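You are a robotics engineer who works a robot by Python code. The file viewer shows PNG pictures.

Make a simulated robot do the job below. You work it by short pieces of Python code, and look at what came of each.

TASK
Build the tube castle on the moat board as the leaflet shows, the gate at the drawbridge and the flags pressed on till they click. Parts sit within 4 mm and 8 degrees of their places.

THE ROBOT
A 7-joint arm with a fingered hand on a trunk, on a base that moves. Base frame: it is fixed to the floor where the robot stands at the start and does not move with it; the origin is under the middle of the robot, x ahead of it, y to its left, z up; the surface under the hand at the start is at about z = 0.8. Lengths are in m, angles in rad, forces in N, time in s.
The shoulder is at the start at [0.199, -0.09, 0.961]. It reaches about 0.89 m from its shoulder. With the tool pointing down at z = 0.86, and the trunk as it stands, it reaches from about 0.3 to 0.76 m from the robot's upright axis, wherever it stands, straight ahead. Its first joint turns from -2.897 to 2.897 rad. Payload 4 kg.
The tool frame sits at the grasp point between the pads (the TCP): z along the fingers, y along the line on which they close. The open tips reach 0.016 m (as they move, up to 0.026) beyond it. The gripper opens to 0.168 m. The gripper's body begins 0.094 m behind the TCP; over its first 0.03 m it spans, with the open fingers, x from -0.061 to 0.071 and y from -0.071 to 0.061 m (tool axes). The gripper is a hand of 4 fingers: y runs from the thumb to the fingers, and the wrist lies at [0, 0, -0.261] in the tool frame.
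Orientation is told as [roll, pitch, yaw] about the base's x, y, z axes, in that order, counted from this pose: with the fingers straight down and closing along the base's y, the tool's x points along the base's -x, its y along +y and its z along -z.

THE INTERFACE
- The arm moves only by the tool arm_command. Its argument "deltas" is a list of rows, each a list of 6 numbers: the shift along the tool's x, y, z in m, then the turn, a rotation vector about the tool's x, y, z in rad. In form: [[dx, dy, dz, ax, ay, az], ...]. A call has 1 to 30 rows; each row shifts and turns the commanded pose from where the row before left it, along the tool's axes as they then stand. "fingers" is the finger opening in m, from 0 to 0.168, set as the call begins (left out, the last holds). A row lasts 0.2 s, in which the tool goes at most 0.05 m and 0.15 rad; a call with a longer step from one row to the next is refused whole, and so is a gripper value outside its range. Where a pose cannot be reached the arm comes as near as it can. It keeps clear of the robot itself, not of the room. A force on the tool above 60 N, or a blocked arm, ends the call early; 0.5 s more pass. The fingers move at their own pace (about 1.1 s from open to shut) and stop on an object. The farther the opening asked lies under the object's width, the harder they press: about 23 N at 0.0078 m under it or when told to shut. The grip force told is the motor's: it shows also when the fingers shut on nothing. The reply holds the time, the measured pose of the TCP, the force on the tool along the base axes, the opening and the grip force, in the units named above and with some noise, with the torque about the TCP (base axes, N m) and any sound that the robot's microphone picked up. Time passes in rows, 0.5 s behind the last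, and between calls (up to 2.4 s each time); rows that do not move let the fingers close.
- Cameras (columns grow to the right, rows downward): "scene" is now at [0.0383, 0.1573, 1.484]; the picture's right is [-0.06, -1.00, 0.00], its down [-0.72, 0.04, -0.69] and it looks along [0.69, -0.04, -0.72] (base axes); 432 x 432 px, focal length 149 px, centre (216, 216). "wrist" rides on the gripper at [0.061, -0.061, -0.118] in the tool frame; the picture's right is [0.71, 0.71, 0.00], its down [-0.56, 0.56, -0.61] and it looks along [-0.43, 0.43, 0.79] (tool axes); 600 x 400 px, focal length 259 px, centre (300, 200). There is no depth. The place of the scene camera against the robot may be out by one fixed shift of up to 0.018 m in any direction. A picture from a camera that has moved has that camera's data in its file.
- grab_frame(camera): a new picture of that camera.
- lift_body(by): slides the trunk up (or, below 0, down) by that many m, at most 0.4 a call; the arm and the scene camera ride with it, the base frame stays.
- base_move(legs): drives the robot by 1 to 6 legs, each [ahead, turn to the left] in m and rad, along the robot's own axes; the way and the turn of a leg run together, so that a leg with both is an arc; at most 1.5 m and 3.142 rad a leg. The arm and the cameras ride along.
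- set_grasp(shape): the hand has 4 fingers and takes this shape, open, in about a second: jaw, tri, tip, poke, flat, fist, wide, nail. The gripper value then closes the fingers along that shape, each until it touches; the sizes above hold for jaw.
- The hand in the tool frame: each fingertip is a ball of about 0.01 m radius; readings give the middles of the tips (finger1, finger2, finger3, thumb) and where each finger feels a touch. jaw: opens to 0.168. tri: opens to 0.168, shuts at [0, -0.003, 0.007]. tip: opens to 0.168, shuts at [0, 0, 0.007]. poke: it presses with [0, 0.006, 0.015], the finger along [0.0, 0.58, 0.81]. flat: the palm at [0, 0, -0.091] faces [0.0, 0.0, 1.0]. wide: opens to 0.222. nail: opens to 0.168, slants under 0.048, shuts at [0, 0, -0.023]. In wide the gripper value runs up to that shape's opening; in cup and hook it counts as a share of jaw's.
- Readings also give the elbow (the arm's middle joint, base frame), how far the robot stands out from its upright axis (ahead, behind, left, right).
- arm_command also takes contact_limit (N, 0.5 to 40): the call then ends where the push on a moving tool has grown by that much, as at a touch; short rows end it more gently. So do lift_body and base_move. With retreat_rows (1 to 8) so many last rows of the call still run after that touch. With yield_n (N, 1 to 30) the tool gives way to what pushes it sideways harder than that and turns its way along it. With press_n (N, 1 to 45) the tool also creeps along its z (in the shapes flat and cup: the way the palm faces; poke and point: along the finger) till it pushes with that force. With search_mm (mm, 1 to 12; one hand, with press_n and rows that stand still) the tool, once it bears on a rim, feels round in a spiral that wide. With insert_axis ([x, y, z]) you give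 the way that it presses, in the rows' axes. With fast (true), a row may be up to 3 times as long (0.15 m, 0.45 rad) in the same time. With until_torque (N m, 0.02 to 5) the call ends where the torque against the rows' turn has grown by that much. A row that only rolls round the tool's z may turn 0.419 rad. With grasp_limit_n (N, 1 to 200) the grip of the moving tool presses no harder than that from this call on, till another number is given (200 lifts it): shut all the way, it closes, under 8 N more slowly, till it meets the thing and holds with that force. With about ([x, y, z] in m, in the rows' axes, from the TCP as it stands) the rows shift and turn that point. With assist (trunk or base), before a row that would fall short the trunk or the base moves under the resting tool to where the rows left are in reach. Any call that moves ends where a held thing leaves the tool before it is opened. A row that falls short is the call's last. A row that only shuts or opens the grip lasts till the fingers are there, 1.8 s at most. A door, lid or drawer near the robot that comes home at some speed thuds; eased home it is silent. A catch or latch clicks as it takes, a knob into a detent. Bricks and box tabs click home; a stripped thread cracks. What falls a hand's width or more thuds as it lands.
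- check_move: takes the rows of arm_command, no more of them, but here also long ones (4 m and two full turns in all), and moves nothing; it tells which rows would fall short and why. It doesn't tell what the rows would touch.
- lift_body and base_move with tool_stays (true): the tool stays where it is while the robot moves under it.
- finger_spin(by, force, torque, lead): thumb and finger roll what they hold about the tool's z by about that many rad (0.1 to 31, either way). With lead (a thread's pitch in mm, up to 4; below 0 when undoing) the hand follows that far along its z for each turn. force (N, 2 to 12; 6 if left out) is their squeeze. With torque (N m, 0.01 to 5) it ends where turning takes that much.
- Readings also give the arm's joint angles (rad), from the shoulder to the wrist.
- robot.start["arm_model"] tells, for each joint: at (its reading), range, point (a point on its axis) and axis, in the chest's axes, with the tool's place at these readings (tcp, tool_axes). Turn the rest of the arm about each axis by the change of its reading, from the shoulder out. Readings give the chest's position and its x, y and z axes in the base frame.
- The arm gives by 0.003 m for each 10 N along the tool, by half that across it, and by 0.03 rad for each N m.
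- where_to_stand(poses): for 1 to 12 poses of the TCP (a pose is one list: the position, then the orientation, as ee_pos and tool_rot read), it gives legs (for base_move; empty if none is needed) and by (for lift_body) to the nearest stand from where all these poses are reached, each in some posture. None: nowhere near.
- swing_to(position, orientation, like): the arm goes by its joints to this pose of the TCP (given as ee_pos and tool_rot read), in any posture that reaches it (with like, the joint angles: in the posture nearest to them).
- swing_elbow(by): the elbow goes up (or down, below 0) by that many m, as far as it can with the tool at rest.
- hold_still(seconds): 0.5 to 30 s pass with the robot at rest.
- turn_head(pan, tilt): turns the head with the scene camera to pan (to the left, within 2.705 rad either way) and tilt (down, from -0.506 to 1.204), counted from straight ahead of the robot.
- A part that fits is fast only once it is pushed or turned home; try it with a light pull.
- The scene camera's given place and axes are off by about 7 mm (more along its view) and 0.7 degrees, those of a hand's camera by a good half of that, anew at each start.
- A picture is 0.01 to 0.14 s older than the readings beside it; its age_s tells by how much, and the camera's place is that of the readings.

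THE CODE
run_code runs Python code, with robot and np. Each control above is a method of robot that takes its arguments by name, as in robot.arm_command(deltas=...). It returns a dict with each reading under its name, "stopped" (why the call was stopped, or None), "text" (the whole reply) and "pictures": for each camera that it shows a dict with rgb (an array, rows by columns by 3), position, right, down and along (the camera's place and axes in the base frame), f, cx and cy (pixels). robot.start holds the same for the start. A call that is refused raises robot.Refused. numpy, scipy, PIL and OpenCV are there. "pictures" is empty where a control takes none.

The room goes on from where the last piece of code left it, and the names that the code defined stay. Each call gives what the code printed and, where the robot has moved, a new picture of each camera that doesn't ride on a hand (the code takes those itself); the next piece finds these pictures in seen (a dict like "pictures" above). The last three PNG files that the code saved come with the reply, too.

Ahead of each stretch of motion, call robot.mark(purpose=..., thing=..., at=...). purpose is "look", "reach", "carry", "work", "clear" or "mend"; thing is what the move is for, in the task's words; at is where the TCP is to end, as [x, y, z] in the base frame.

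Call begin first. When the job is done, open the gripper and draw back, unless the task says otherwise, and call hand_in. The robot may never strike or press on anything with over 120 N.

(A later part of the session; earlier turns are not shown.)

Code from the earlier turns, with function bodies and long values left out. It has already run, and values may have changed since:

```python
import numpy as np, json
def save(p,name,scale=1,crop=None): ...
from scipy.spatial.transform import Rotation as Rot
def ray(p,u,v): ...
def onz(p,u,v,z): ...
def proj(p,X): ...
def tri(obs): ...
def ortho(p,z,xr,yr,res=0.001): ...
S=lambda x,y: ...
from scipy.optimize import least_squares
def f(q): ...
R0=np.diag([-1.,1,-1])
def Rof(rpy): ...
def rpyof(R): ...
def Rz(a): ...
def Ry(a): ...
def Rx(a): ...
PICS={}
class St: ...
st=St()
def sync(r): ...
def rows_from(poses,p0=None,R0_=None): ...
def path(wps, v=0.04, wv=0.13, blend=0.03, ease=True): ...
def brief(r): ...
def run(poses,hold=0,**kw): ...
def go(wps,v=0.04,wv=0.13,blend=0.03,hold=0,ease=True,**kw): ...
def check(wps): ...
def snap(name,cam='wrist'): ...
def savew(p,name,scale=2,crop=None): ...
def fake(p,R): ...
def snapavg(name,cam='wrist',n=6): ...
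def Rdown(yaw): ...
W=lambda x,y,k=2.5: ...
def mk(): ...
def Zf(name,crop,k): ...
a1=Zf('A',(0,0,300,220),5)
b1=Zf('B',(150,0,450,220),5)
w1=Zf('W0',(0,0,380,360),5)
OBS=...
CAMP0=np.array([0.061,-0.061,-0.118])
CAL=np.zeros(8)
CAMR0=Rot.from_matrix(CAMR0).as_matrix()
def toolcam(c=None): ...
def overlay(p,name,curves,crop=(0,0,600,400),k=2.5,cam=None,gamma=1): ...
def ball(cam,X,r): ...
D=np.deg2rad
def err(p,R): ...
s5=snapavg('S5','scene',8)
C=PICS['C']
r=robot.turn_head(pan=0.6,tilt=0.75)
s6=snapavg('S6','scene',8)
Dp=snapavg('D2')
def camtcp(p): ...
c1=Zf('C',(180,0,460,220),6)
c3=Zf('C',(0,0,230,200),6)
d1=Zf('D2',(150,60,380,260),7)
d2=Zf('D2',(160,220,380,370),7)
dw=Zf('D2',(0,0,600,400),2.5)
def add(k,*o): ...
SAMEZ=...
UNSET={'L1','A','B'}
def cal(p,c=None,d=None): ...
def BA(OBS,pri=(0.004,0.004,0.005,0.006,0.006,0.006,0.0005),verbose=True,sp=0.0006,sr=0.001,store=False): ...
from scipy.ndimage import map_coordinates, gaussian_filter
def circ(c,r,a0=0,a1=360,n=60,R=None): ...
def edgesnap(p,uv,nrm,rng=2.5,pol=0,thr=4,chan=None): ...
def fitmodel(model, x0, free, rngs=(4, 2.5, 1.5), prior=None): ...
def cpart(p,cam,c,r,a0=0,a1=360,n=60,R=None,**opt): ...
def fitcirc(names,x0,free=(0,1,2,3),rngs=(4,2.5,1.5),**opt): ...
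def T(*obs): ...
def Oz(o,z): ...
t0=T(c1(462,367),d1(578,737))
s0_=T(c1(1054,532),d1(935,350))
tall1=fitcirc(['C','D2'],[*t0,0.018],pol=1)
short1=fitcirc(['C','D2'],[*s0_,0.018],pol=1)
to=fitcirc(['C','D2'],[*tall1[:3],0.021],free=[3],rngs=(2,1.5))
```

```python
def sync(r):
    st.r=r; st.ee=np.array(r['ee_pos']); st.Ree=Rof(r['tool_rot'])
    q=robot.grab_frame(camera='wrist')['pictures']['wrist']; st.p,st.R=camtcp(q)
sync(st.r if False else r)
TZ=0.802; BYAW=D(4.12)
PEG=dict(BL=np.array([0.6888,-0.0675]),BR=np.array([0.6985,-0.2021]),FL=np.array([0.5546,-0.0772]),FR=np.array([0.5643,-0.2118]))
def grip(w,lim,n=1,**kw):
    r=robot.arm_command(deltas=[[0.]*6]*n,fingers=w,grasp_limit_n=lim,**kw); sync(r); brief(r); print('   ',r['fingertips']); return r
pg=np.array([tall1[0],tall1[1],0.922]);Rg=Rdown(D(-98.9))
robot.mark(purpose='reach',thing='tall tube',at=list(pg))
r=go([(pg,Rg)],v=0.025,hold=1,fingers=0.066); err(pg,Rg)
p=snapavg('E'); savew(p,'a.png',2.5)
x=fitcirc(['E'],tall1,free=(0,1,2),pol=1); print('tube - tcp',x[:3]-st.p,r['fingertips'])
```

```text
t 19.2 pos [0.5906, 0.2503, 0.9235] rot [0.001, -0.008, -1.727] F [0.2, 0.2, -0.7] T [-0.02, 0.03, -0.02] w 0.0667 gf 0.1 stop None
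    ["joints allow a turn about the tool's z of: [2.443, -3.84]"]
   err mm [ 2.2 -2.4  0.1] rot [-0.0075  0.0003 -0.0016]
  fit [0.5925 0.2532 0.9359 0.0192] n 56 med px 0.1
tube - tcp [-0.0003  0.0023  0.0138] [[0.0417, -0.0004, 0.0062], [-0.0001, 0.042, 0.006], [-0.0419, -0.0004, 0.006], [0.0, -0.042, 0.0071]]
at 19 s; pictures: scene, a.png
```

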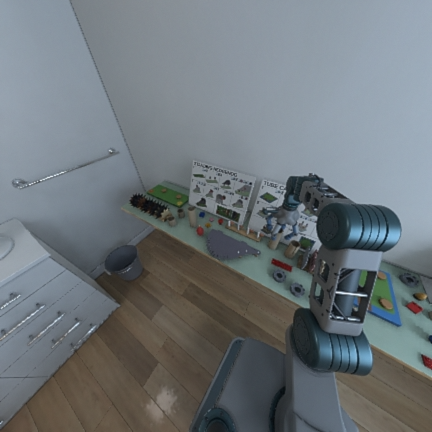

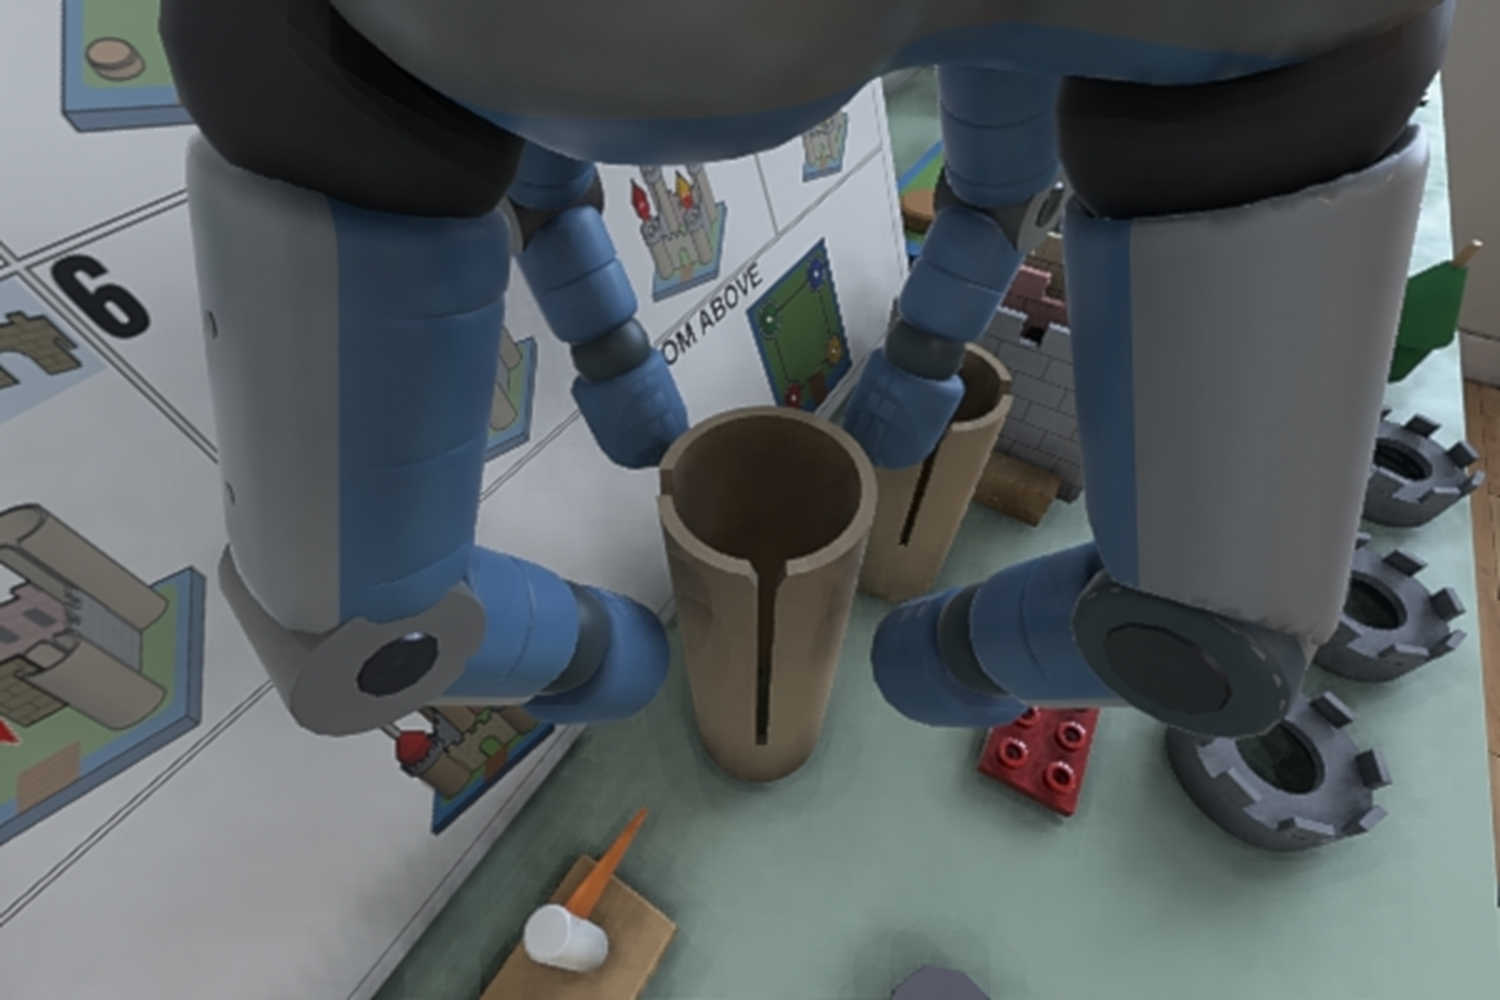

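```python
print(st.p,st.ee)
pg=st.p+[-0.0003,0.0023,0]
r=go([(pg,Rg)],hold=0); err(pg,Rg)
p=snap('E2'); x=fitcirc(['E2'],tall1,free=(0,1,2),pol=1); print('tube - tcp',x[:3]-st.p)
r=grip(0.0,7.5)
p=snapavg('F'); savew(p,'a.png',2.5)
x=fitcirc(['F'],tall1,free=(0,1,2),pol=1); print('tube - tcp',x[:3]-st.p)
```

```text
[0.5929 0.2508 0.9221] [0.5906 0.2503 0.9235]
t 19.7 pos [0.5908, 0.2542, 0.9228] rot [0.001, 0.005, -1.728] F [0.2, 0.0, -0.5] T [-0.06, -0.04, 0.01] w 0.0662 gf 0.1 stop None
    ["joints allow a turn about the tool's z of: [2.443, -3.84]"]
   err mm [-1.9  0.5  1.4] rot [ 0.0046 -0.0037 -0.0025]
  fit [0.5909 0.2531 0.9376 0.0192] n 54 med px 0.06
tube - tcp [ 0.0002 -0.0005  0.0141]
t 21.2 pos [0.591, 0.2541, 0.923] rot [0.0, 0.008, -1.728] F [-0.2, -0.3, -0.9] T [0.01, -0.04, -0.03] w 0.0418 gf 6.0 stop None
    ['mean force: [-0.12, 0.01, 0.09]', 'touch: [[0.0224, 0.0004, 0.0069], [-0.002, 0.0232, 0.0069], [-0.0232, 0.0006, 0.0072], [-0.0009, -0.0222, 0.0068]]', "joints allow a turn about the tool's z of: [2.443, -3.84]"]
    [[0.0296, 0.0004, 0.007], [0.0007, 0.0312, 0.007], [-0.0308, 0.0003, 0.0075], [0.0001, -0.032, 0.0058]]
  fit [0.5915 0.2529 0.9373 0.0192] n 55 med px 0.1
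tube - tcp [ 0.0006 -0.0005  0.0137]
at 21 s; pictures: scene, a.png
```

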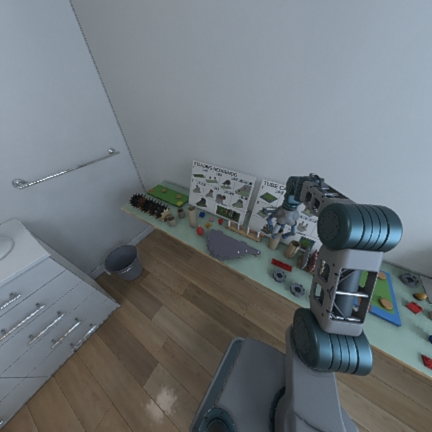

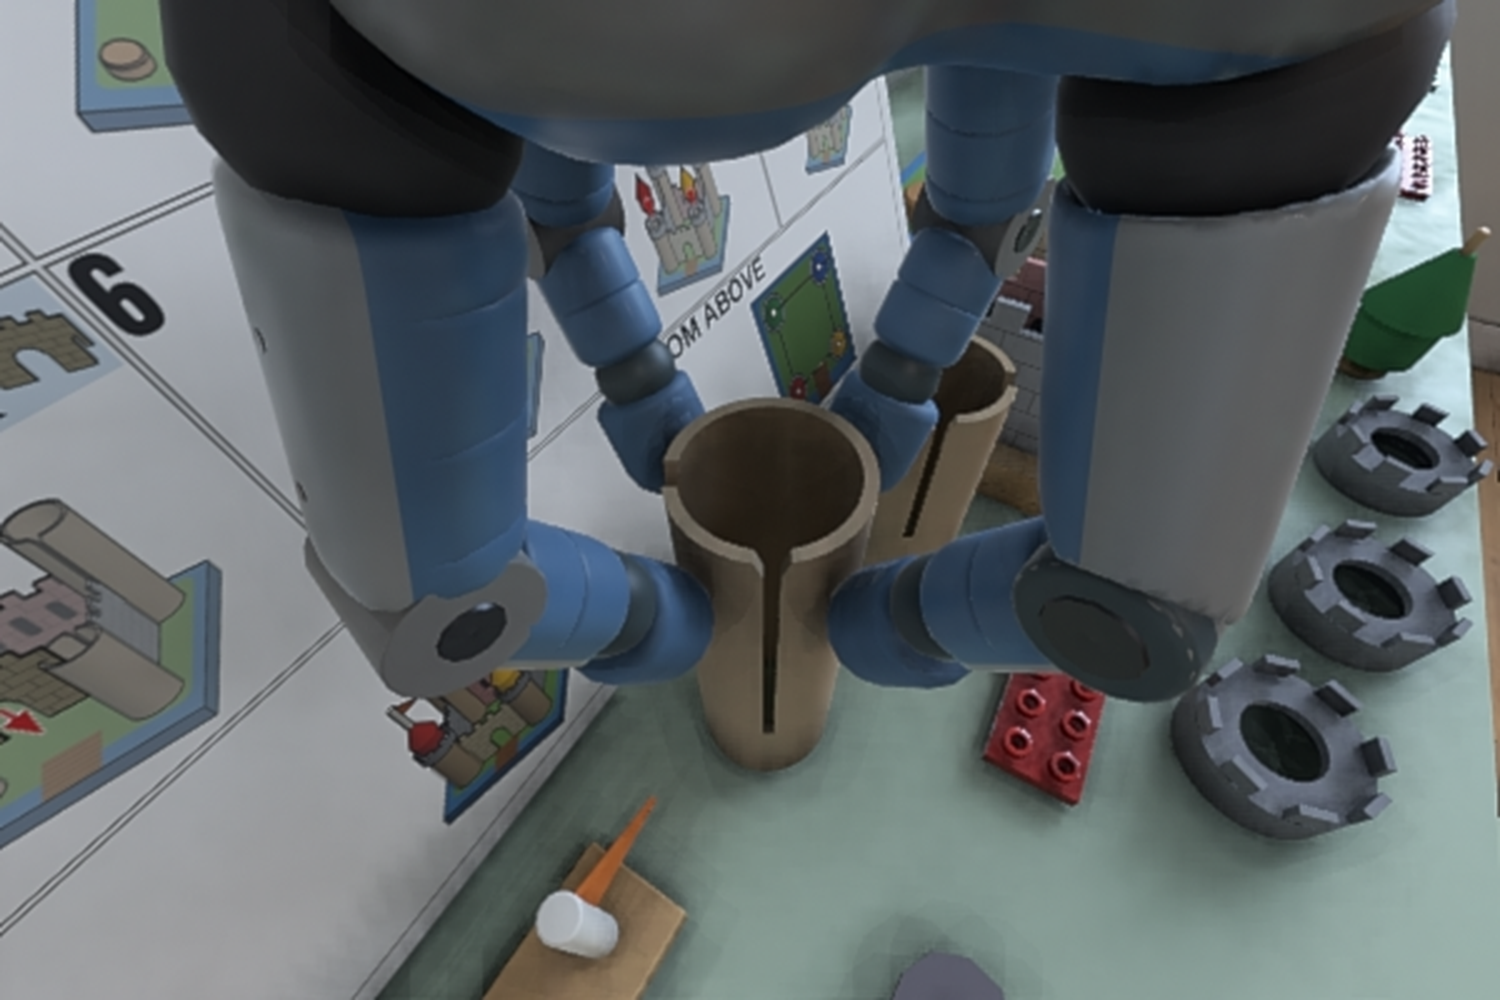

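```python
def meanpose(pa,Ra,pb,Rb,a=0.5):
    return pa+a*(pb-pa),Rot.from_rotvec(a*Rot.from_matrix(Rb@Ra.T).as_rotvec()).as_matrix()@Ra
def measure(r):
    st.r=r; st.ee=np.array(r['ee_pos']); st.Ree=Rof(r['tool_rot'])
    q=robot.grab_frame(camera='wrist')['pictures']['wrist']; st.cp,st.cR=camtcp(q)
    st.mp,st.mR=meanpose(st.ee,st.Ree,st.cp,st.cR)
def resync(a=1.0): st.p,st.R=meanpose(st.p,st.R,st.mp,st.mR,a)
def dev(): print('   meas-cmd mm',np.round((st.ee-st.p)*1000,1),np.round((st.cp-st.p)*1000,1),'mrad',np.round(Rot.from_matrix(st.mR@st.R.T).as_rotvec()*1000,1))
def brief(r):
    print('t',r['t'],'pos',r['ee_pos'],'rot',r['tool_rot'],'F',r['wrist_force'],'T',r['ft_torque'],'w',r['gripper_width'],'gf',r['gripper_force'],'stop',r['stopped'])
    ex=[l for l in r['text'].split('\n') if not l.startswith(('t:','ee_pos','tool_rot','wrist_force','ft_torque','gripper_','shape','fingertips','joint angles','joints allow','elbow','trunk','robot x','stands','chest','head pan'))]
    if ex: print('   ',ex)
def run(poses,hold=0,**kw):
    rows=rows_from(poses)+[[0.]*6]*hold
    for i in range(0,len(rows),30):
        r=robot.arm_command(deltas=rows[i:i+30],**kw)
        if r['stopped']: break
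    measure(r); brief(r)
    if poses: st.p,st.R=poses[-1]
    dev()
    if r['stopped'] or 'press_n' in kw or 'yield_n' in kw: resync()
    return r
def grip(w,lim,n=1,**kw):
    r=run([],hold=n,fingers=w,grasp_limit_n=lim,**kw); print('    tips',r['fingertips']); return r
def snapavg(name,cam='wrist',n=5):
    ps=[robot.grab_frame(camera=cam)['pictures'][cam] for _ in range(n)]
    p=dict(ps[-1]); p['rgb']=np.mean([q['rgb'].astype(float) for q in ps],0).round().astype(np.uint8)
    if cam=='wrist':
        # camera place from the mean of both pose readings
        Cm=st.mR@CAMR0; p.update(position=st.mp+st.mR@CAMP0,right=Cm[:,0],down=Cm[:,1],along=Cm[:,2])
    p['tcp']=st.mp.copy(); p['R']=st.mR.copy(); p['cmd']=(st.p.copy(),st.R.copy()); PICS[name]=p
    return p
measure(r); resync()
RO,RI=0.022,0.0191
def seg(p,cam,a,b,n=20,**opt):
    t=np.linspace(0,1,n)[:,None]; a=np.asarray(a,float); b=np.asarray(b,float); P=a+(b-a)*t
    return (p,cam,P,P+(b-a)*0.01,opt)
def tubeparts(p,cam,x,H,bottom=True,slot=True,sw=0.0016,top=True):
    # x: top centre, tilt x,y, slot azimuth; z of this frame is up
    Rt=Rot.from_rotvec([x[3],x[4],0]).as_matrix()@Rz(x[5]); c=np.array(x[:3]); P=lambda *v:c+Rt@np.array(v)
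    o=[cpart(p,cam,c,RI,R=Rt,pol=1)] if top else []
    if bottom:
        v=Rt.T@(cam['position']-c); az=np.rad2deg(np.arctan2(v[1],v[0]))
        o.append(cpart(p,cam,P(0,0,-H),RO,az-70,az+70,30,R=Rt,chan=[-1,1,0],thr=2))
    if slot:
        for sg in(-1,1): o.append(seg(p,cam,P(RO-0.0003,sg*sw,-0.012),P(RO-0.0003,sg*sw,-(H-0.046)),25,out=P(RO,0,-0.05),pol=1))
    return o
def upcam():
    # hand camera in the 'upright tool' frame (tool axes times R0), origin at the TCP
    c_=toolcam(); return dict(c_,position=R0@c_['position'],right=R0@c_['right'],down=R0@c_['down'],along=R0@c_['along'])
def inhand_tube(name,H,x0=(0,0,0.014,0,0,D(225)),bottom=True):
    p=PICS[name]; cm=upcam()
    x,E=fitmodel(lambda x:tubeparts(p,cm,x,H,bottom),x0,range(6))
    print('   top mm',np.round(x[:3]*1000,1),'tilt mrad',np.round(x[3:5]*1000,1),'slot',round(np.rad2deg(x[5]),2)); return x
p=snapavg('F'); xh=inhand_tube('F',0.135)
Rp=Rdown(BYAW+np.pi-xh[5]); pp=np.array([*PEG['BR'],0.975])
wps=[(st.p+[-0.005,0,0.14],None),([0.63,-0.10,1.06],Rp),(pp,Rp)]
check(wps)
overlay(p,'a.png',[q[2] for q in tubeparts(p,upcam(),xh,0.135)],crop=(220,70,370,260),k=6,cam=upcam())
```

```text
fit [ 0.0002  0.0005  0.014  -0.0044 -0.0128  3.9341] n 135 med px 0.08
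   top mm [ 0.2  0.5 14. ] tilt mrad [ -4.4 -12.8] slot 225.41
every row is in reach
fingertips at the last pose, as now bent (base frame): [[0.677, -0.181, 0.967], [0.72, -0.178, 0.967], [0.723, -0.222, 0.968], [0.679, -0.225, 0.968]]
at 21 s; pictures: scene, a.png
```

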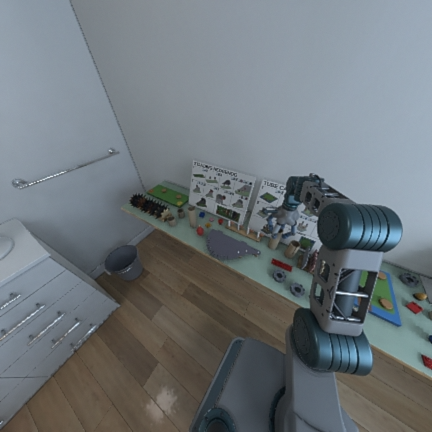

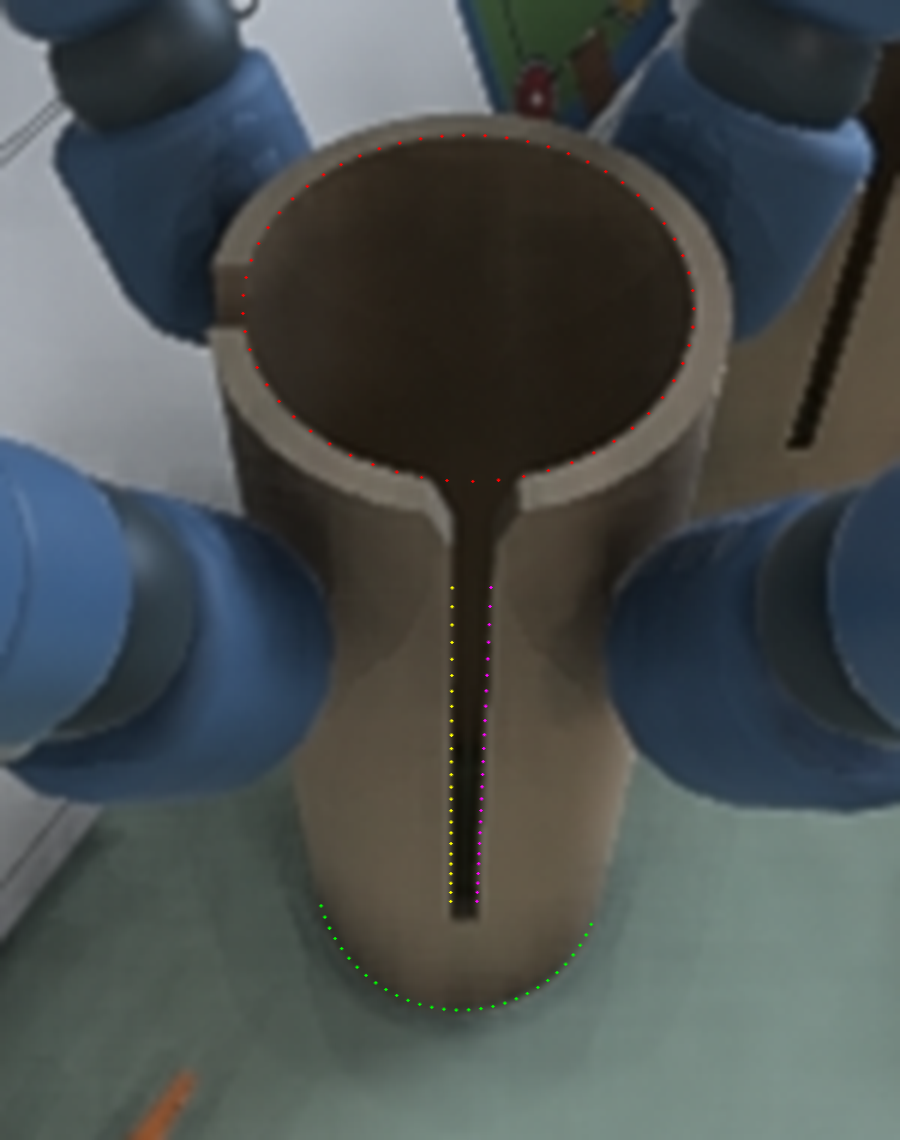

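```python
pp=np.array([PEG['BR'][0]-0.012,PEG['BR'][1]+0.03,0.995])
robot.mark(purpose='carry',thing='tall tube',at=[*PEG['BR'],0.943])
r=go([(st.p+[-0.005,0,0.135],None),([0.625,-0.06,1.06],Rp),(pp,Rp)],blend=0.05,hold=3)
print(r['joint angles'],r['chest position'])
p=snapavg('G'); savew(p,'a.png',2.5); xh=inhand_tube('G',0.135,xh)
```

```text
t 25.7 pos [0.6882, -0.1703, 0.9927] rot [-0.002, -0.002, -0.72] F [0.6, 0.6, -0.2] T [-0.03, 0.02, 0.03] w 0.0398 gf 7.4 stop None
    ['mean force: [0.02, -0.28, -0.29]', 'touch: [[0.0231, 0.0018, 0.0055], [-0.0007, 0.0225, 0.0076], [-0.022, 0.0004, 0.0069], [-0.0013, -0.0222, 0.0054]]']
   meas-cmd mm [ 1.7  1.8 -2.3] [ 1.6  2.6 -1. ] mrad [-2.2  1.   0.2]
[0.354, -0.108, 0.723, 0.833, -0.08, 1.588, -1.018] [-0.0007, -0.0003, 1.0415]
  fit [ 0.0001  0.0013  0.0139 -0.0196 -0.0031  3.9314] n 129 med px 0.14
   top mm [ 0.1  1.3 13.9] tilt mrad [-19.6  -3.1] slot 225.25
at 26 s; pictures: scene, a.png
```

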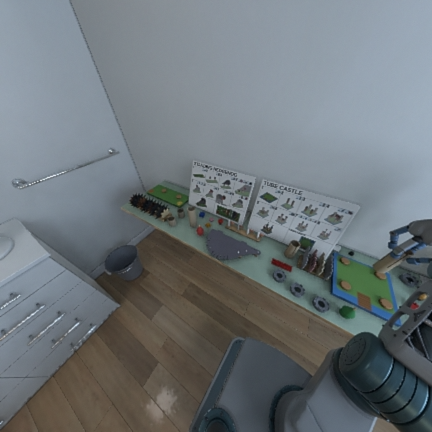

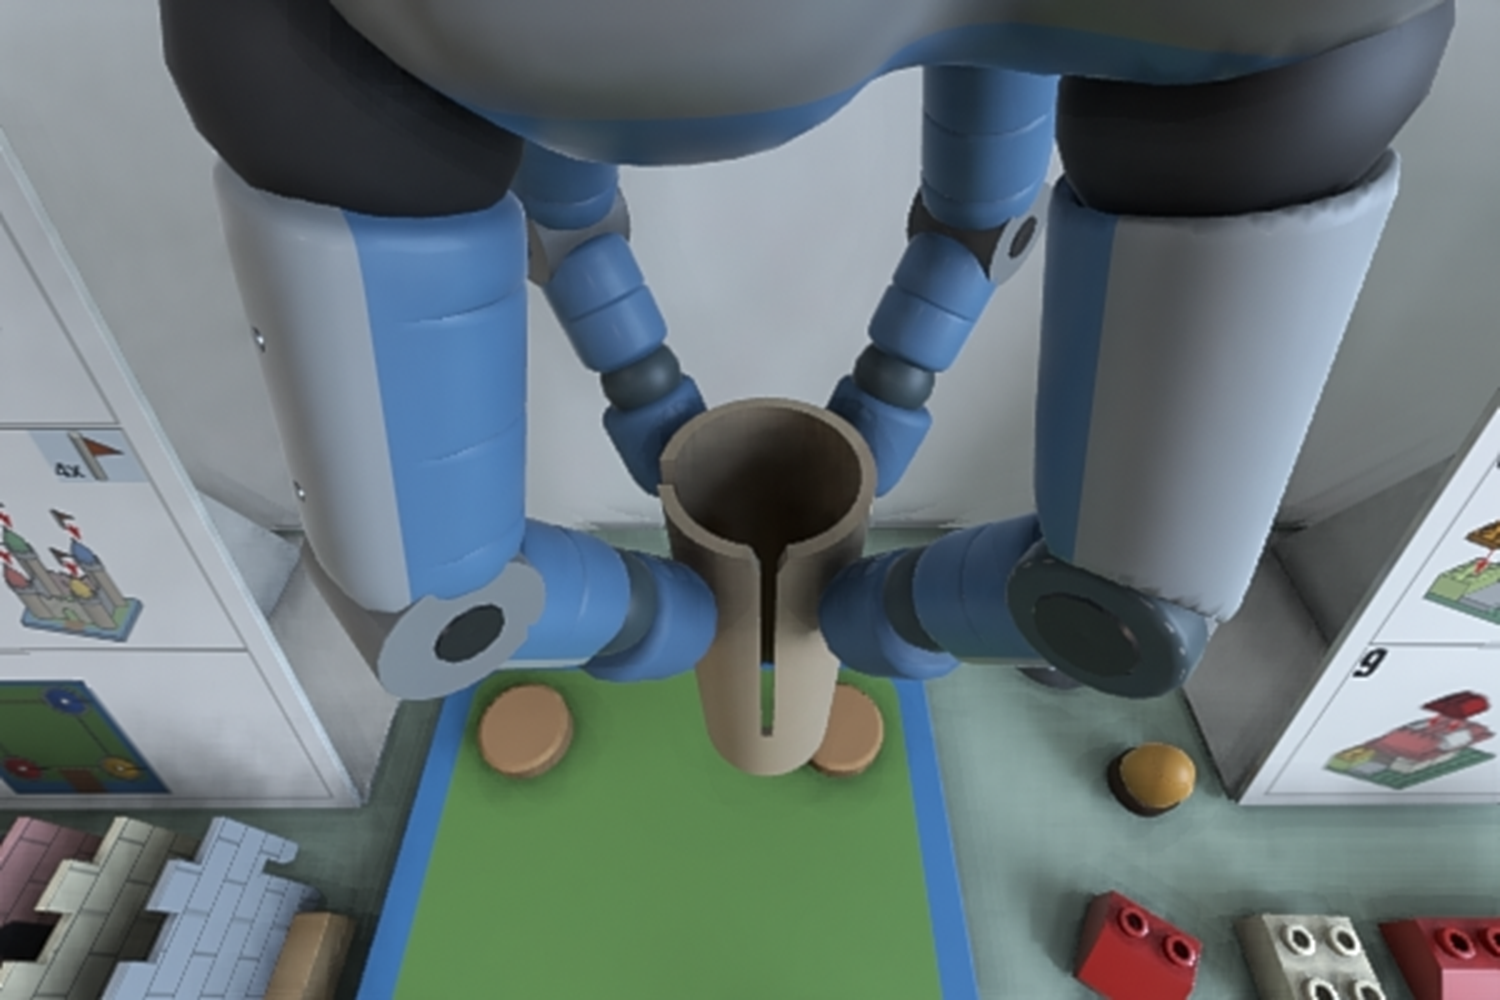

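```python
G=PICS['G']; BZ=0.822
def pegparts(p,cam,x,far=True,near=True,rng=None):
    c=np.array(x[:2]); v=cam['position'][:2]-c; az=np.rad2deg(np.arctan2(v[1],v[0])); o=[]
    if near: o.append(cpart(p,cam,[*c,x[2]],x[3],az-80,az+80,30,chan=[-1,1,0],thr=5))
    if far: o.append(cpart(p,cam,[*c,x[2]+x[4]],x[3],az+100,az+260,30,chan=[-1,1,0],thr=5))
    return o
names=['G','A','D2']
xp,_=fitmodel(lambda x:sum([pegparts(PICS[n],cal(PICS[n]),x) for n in names],[]),[*PEG['BL'],BZ,0.018,0.009],range(5))
cg=cal(G)
xBL,_=fitmodel(lambda x:pegparts(G,cg,x),[*PEG['BL'],BZ,xp[3],xp[4]],[0,1])
xBR,_=fitmodel(lambda x:pegparts(G,cg,x),[*PEG['BR'],BZ,xp[3],xp[4]],[0,1])
print(xBL[:2]-xBR[:2],np.linalg.norm(xBL[:2]-xBR[:2]))
cv=[q[2] for q in pegparts(G,cg,xBL)+pegparts(G,cg,xBR)]+[proj(upcam(),q[2]) for q in tubeparts(G,upcam(),xh,0.135)]
overlay(G,'a.png',cv,crop=(230,70,430,250),k=7)
```

```text
fit [ 0.69   -0.0686  0.8213  0.0189  0.0099] n 177 med px 0.16
  fit [ 0.6897 -0.0689  0.822   0.0189  0.0099] n 60 med px 0.12
  fit [ 0.6995 -0.2028  0.822   0.0189  0.0099] n 40 med px 0.14
[-0.0098  0.1338] 0.1341836786094287
at 26 s; pictures: a.png
```

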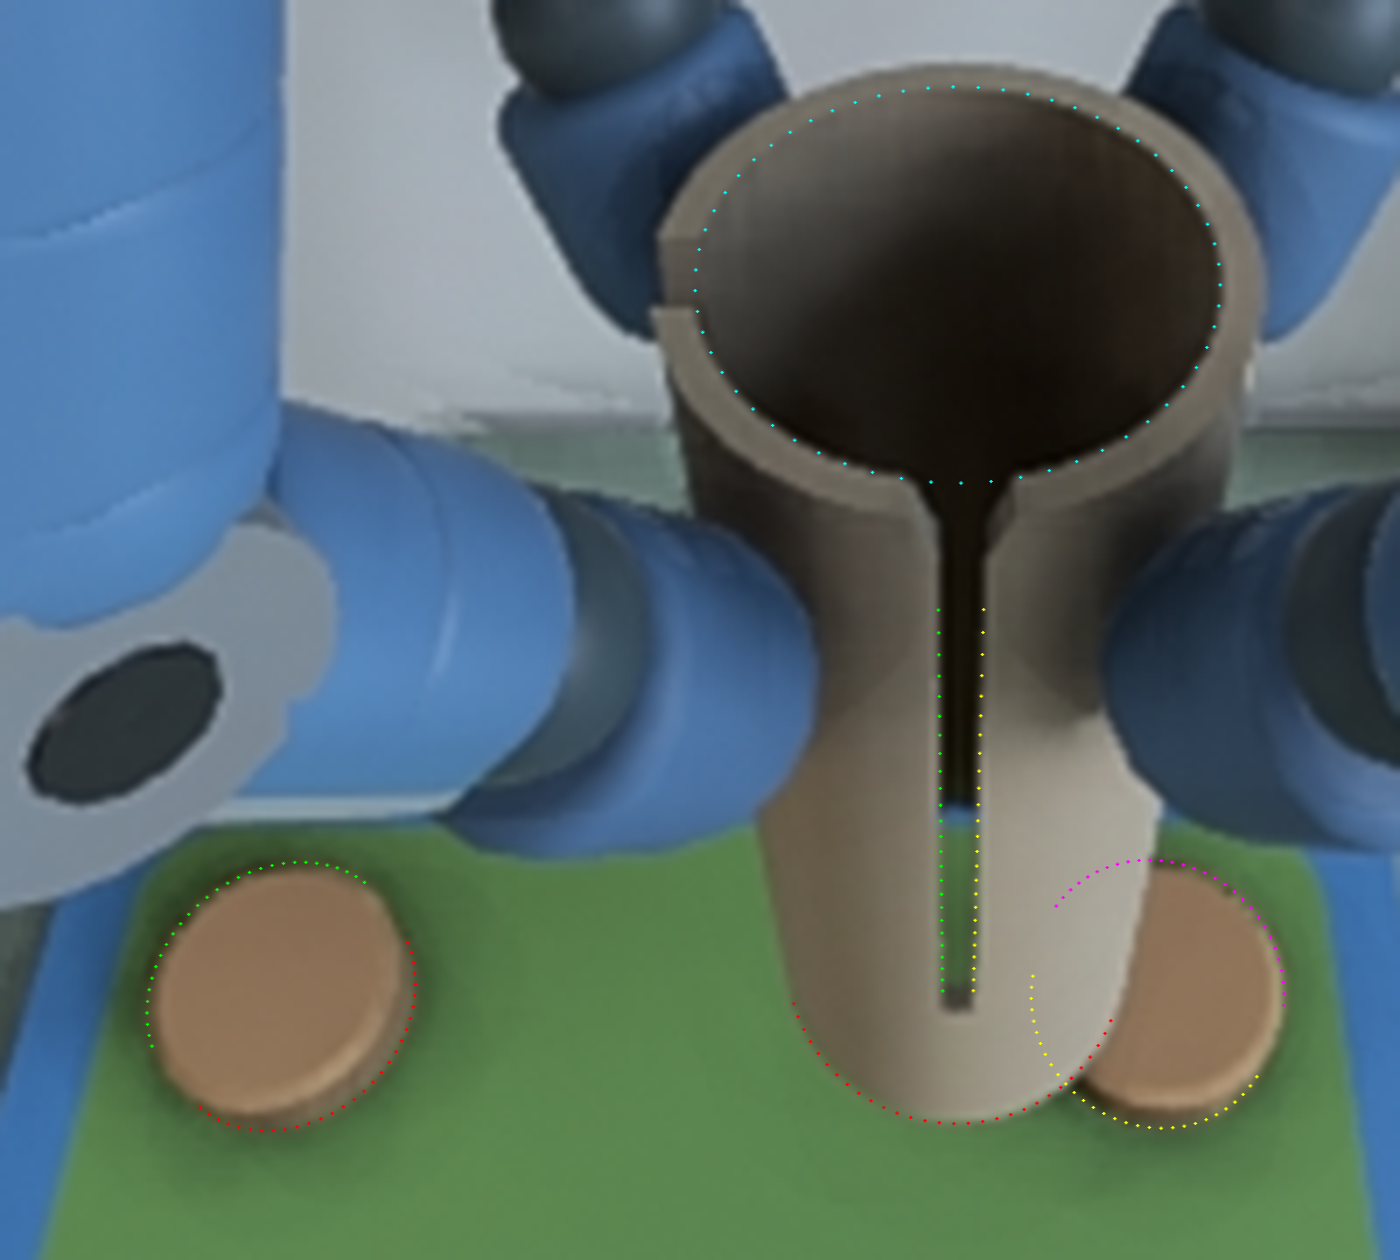

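```python
PEG['BL']=np.array([0.6895,-0.0683]); PEG['BR']=np.array([0.6992,-0.2027])
r=robot.hold_still(seconds=0.5); measure(r); dev(); resync()
def tubepose(xh,H,foot,az):
    # TCP pose that puts the held tube upright with its foot at 'foot' and the seen slot at azimuth az
    Rt=Rot.from_rotvec([xh[3],xh[4],0]).as_matrix()@Rz(xh[5]); U=Rz(az)@Rt.T
    return np.array(foot)-U@(xh[:3]+Rt@[0,0,-H]),U@R0
pp,Rp=tubepose(xh,0.135,[*PEG['BR'],0.837],BYAW+np.pi); print(pp,rpyof(Rp))
r=go([(pp+[0,0,0.012],Rp),(pp,Rp)],v=0.02,hold=3)
p=snapavg('H'); xh=inhand_tube('H',0.135,xh); cg=cal(p)
xBL,_=fitmodel(lambda x:pegparts(p,cg,x),[*PEG['BL'],BZ,xp[3],xp[4]],[0,1])
def footnow(xh,H):
    U=st.mR@R0; Rt=U@Rot.from_rotvec([xh[3],xh[4],0]).as_matrix()@Rz(xh[5])
    return st.mp+U@xh[:3]+Rt@[0,0,-H],Rt[:,2],np.rad2deg(np.arctan2(Rt[1,0],Rt[0,0]))%360
print('foot',footnow(xh,0.135),'BL seen - BL',xBL[:2]-PEG['BL'])
savew(p,'a.png',2.5)
```

```text
meas-cmd mm [ 1.7  1.6 -2.5] [ 2.2  1.8 -2.1] mrad [-1.1  1.1  5.1]
[ 0.6984 -0.2034  0.958 ] [ 0.0196  0.0031 -0.7179]
t 28.1 pos [0.6979, -0.2051, 0.9596] rot [0.019, 0.005, -0.725] F [-0.3, -1.1, -0.2] T [0.0, -0.01, -0.01] w 0.0396 gf 7.6 stop None
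    ['mean force: [0.19, -0.17, -0.35]', 'touch: [[0.0226, 0.0, 0.0076], [-0.0007, 0.0213, 0.0056], [-0.0219, -0.0004, 0.007], [-0.0009, -0.0215, 0.0063]]']
   meas-cmd mm [-0.5 -1.7  1.6] [-0.6 -0.3  2.7] mrad [ 0.4  0.5 -6.3]
  fit [ 0.      0.0008  0.014  -0.0121 -0.0059  3.9388] n 135 med px 0.13
   top mm [ 0.   0.8 14. ] tilt mrad [-12.1  -5.9] slot 225.67
  fit [ 0.69   -0.0683  0.822   0.0189  0.0099] n 48 med px 0.1
foot (array([ 0.6992, -0.2035,  0.8391]), array([-0.0065, -0.0042,  1.    ]), np.float64(184.17436342944964)) BL seen - BL [ 0.0005 -0.    ]
at 28 s; pictures: scene, a.png
```

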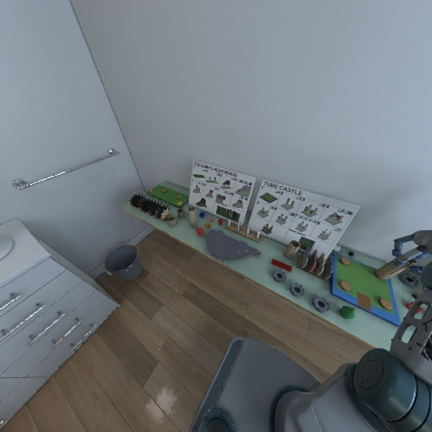

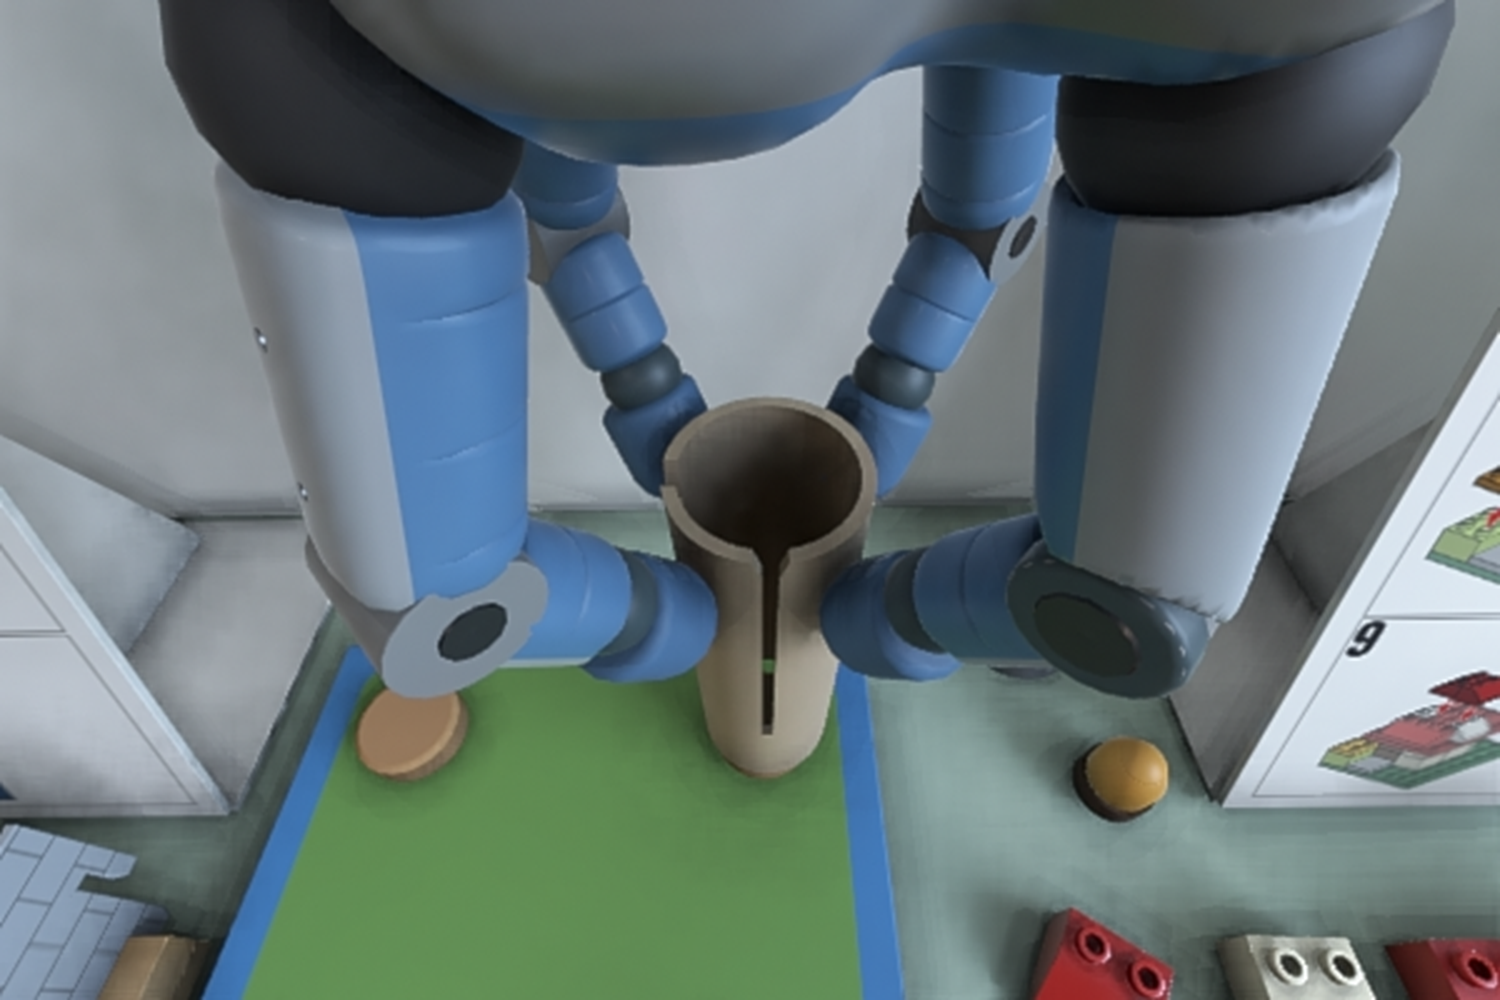

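```python
off=st.mp-st.p
r=go([(st.p+[0.0005,0.0008,-0.005],None),(st.p+[0.0005,0.0008,-0.020],None)],v=0.004,blend=0,ease=False,contact_limit=4)
p=snapavg('I'); xh=inhand_tube('I',0.135,xh); print('foot',footnow(xh,0.135)); savew(p,'a.png',2.5)
```

```text
t 30.1 pos [0.697, -0.203, 0.9419] rot [0.019, 0.003, -0.725] F [-0.1, 0.4, 1.9] T [-0.04, -0.01, -0.03] w 0.0394 gf 7.7 stop stopped in row 6: the force on the tool changed by as much as was asked; the commanded pose now lies on the row's line, as far along as the tool got
    ['touch: [[0.0221, -0.0007, 0.0061], [-0.0004, 0.0217, 0.0056], [-0.0217, 0.0003, 0.0076], [-0.0011, -0.0223, 0.0064]]', "stopped in row 6: the force on the tool changed by as much as was asked; the commanded pose now lies on the row's line, as far along as the tool got"]
   meas-cmd mm [-1.9 -0.4  3.9] [-0.7 -0.3  4. ] mrad [-0.8 -0.6 -7.4]
  fit [ 0.0002  0.001   0.0141 -0.0162 -0.0061  3.9373] n 134 med px 0.11
   top mm [ 0.2  1.  14.1] tilt mrad [-16.2  -6.1] slot 225.59
foot (array([ 0.699 , -0.2026,  0.8211]), array([-0.0051,  0.0002,  1.    ]), np.float64(184.02932584832038))
at 30 s; pictures: scene, a.png
```

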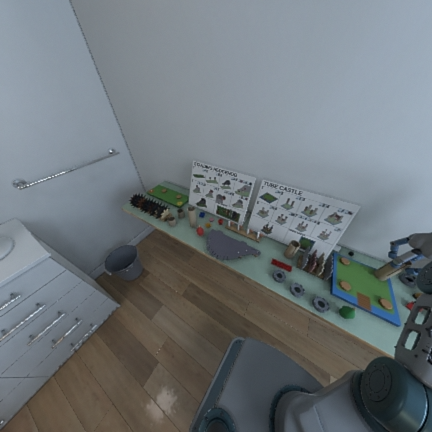

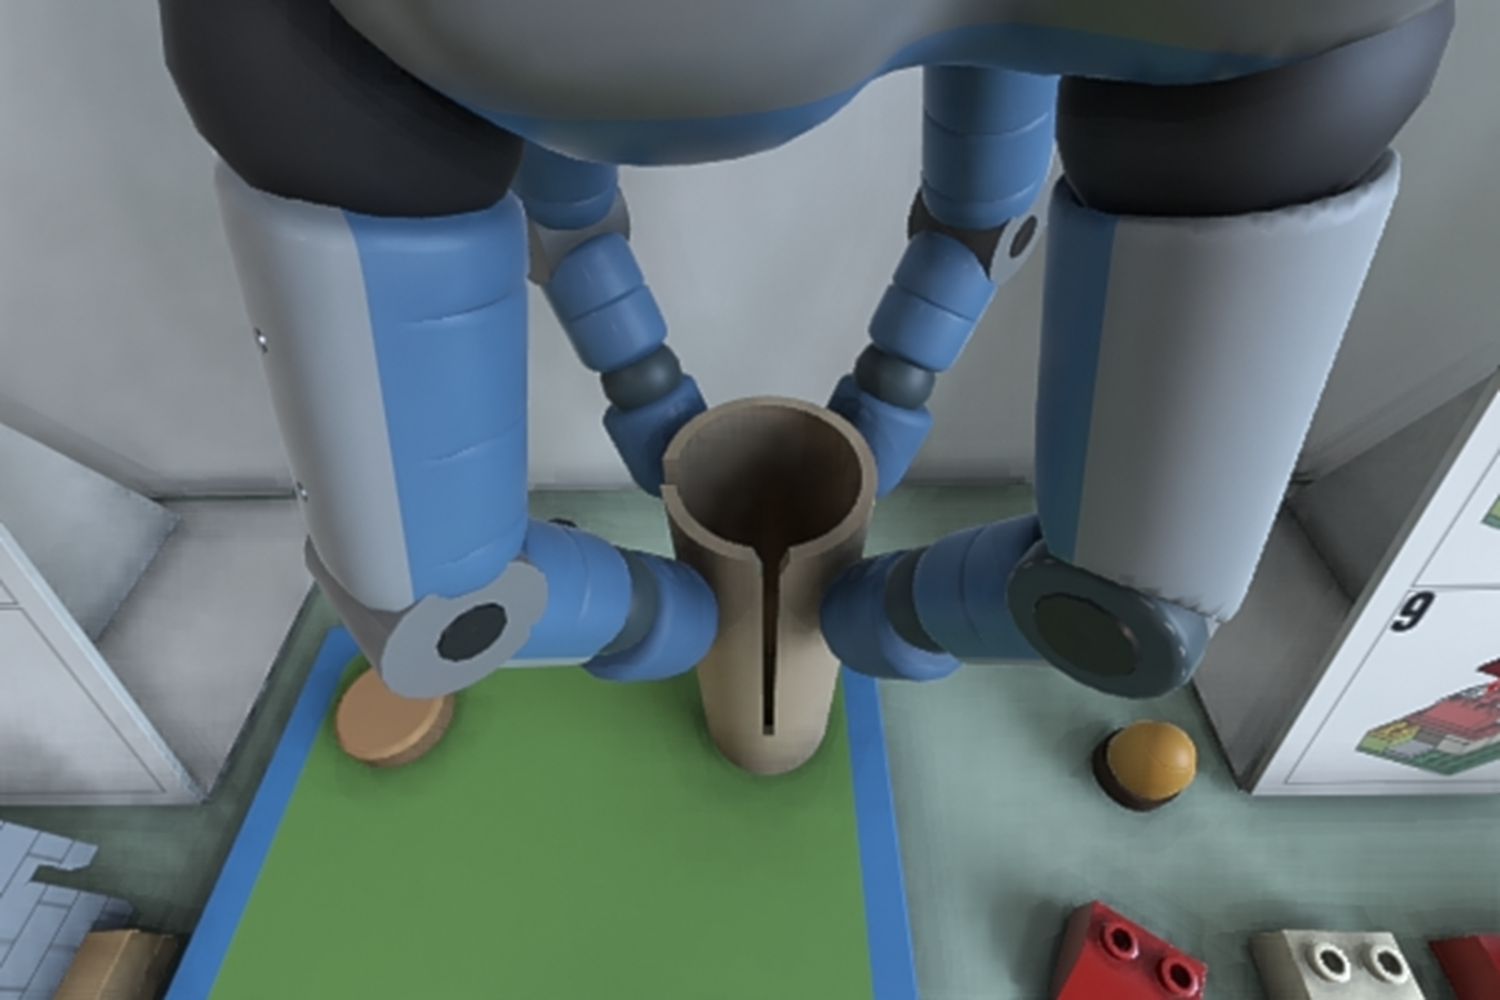

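```python
robot.mark(purpose='clear',thing='tall tube',at=list(st.p+[-0.02,0,0.07]))
r=go([(st.p+[0,0,0.002],None),(st.p+[0,0,0.04],None),(st.p+[-0.02,0,0.07],Rdown(D(-41)))],v=0.015,hold=1,fingers=0.08)
p=snapavg('J'); cg=cal(p)
def world_tube(names,x0,H,free=(0,1,2,5),**k):
    cams=[cal(PICS[n]) for n in names]
    x,_=fitmodel(lambda x:sum([tubeparts(PICS[n],cm,x,H,**k) for n,cm in zip(names,cams)],[]),x0,free)
    print('   slot az',np.rad2deg(x[5])%360); return x
x=world_tube(['J'],[*PEG['BR'],0.957,0,0,BYAW+np.pi],0.135,free=range(6)); savew(p,'a.png',2.5)
for n,q in dict(cab1=(120,307),cab2=(0,428),bucket=(130,275)).items(): print(n,onz(s6,*q,0.0))
print('tall2',onz(s6,60+935/7,140+595/7,0.802),onz(s6,60+921/7,140+482/7,0.937),'tall1 was',onz(s6,60+1487/7,140+742/7,0.802),'nose',onz(s6,60+1388/7,140+785/7,0.822))
for z in(0.9,1.0,1.1,1.2): print('column',z,[onz(s5,*q,z)[:2] for q in[(293,372),(359,344),(432,385)]])
for z in(0.2,0.3,0.4): print('base',z,Oz(dw(1465,882),z),Oz(dw(1348,785),z),Oz(dw(1499,858),z))
for z in(0.8,0.85,0.9): print('plate',z,[onz(s5,*q,z)[:2] for q in[(216,320),(283,380),(205,322)]])
```

```text
t 32.2 pos [0.6784, -0.2034, 1.0135] rot [-0.001, -0.004, -0.716] F [-0.2, -0.5, 0.0] T [-0.01, 0.04, 0.01] w 0.0794 gf 0.1 stop None
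   meas-cmd mm [ 0.8 -0.4  1.5] [0.4 1.7 1.6] mrad [-2.7 -2.2 -0.6]
  fit [ 0.6993 -0.202   0.9574 -0.0055  0.0012  3.2016] n 137 med px 0.09
   slot az 183.43867117867887
cab1 [-0.1141  1.1553  0.    ]
cab2 [-0.8555  1.1374  0.    ]
bucket [0.107 1.348 0.   ]
tall2 [0.4817 0.706  0.802 ] [0.4823 0.7034 0.937 ] tall1 was [0.6067 0.2393 0.802 ] nose [0.5103 0.2866 0.822 ]
column 0.9 [array([-0.1223, -0.1239]), array([-0.2775, -0.311 ]), array([-0.4328, -0.3159])]
column 1.0 [array([-0.1015, -0.0911]), array([-0.2309, -0.2472]), array([-0.3605, -0.2513])]
column 1.1 [array([-0.0806, -0.0582]), array([-0.1844, -0.1833]), array([-0.2882, -0.1866])]
column 1.2 [array([-0.0598, -0.0254]), array([-0.1378, -0.1195]), array([-0.216, -0.122])]
base 0.2 [-0.1222 -0.2032  0.2   ] [-0.0007 -0.2581  0.2   ] [-0.1596 -0.2544  0.2   ]
base 0.3 [-0.0466 -0.1438  0.3   ] [ 0.0613 -0.1926  0.3   ] [-0.0798 -0.1893  0.3   ]
base 0.4 [ 0.029  -0.0845  0.4   ] [ 0.1233 -0.127   0.4   ] [ 0.     -0.1242  0.4   ]
plate 0.8 [array([ 0.1501, -0.1305]), array([-0.1215, -0.1192]), array([ 0.1824, -0.0987])]
plate 0.85 [array([ 0.1397, -0.116 ]), array([-0.1126, -0.1055]), array([ 0.1697, -0.0864])]
plate 0.9 [array([ 0.1293, -0.1014]), array([-0.1037, -0.0917]), array([ 0.157 , -0.0741])]
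at 32 s; pictures: scene, a.png
```

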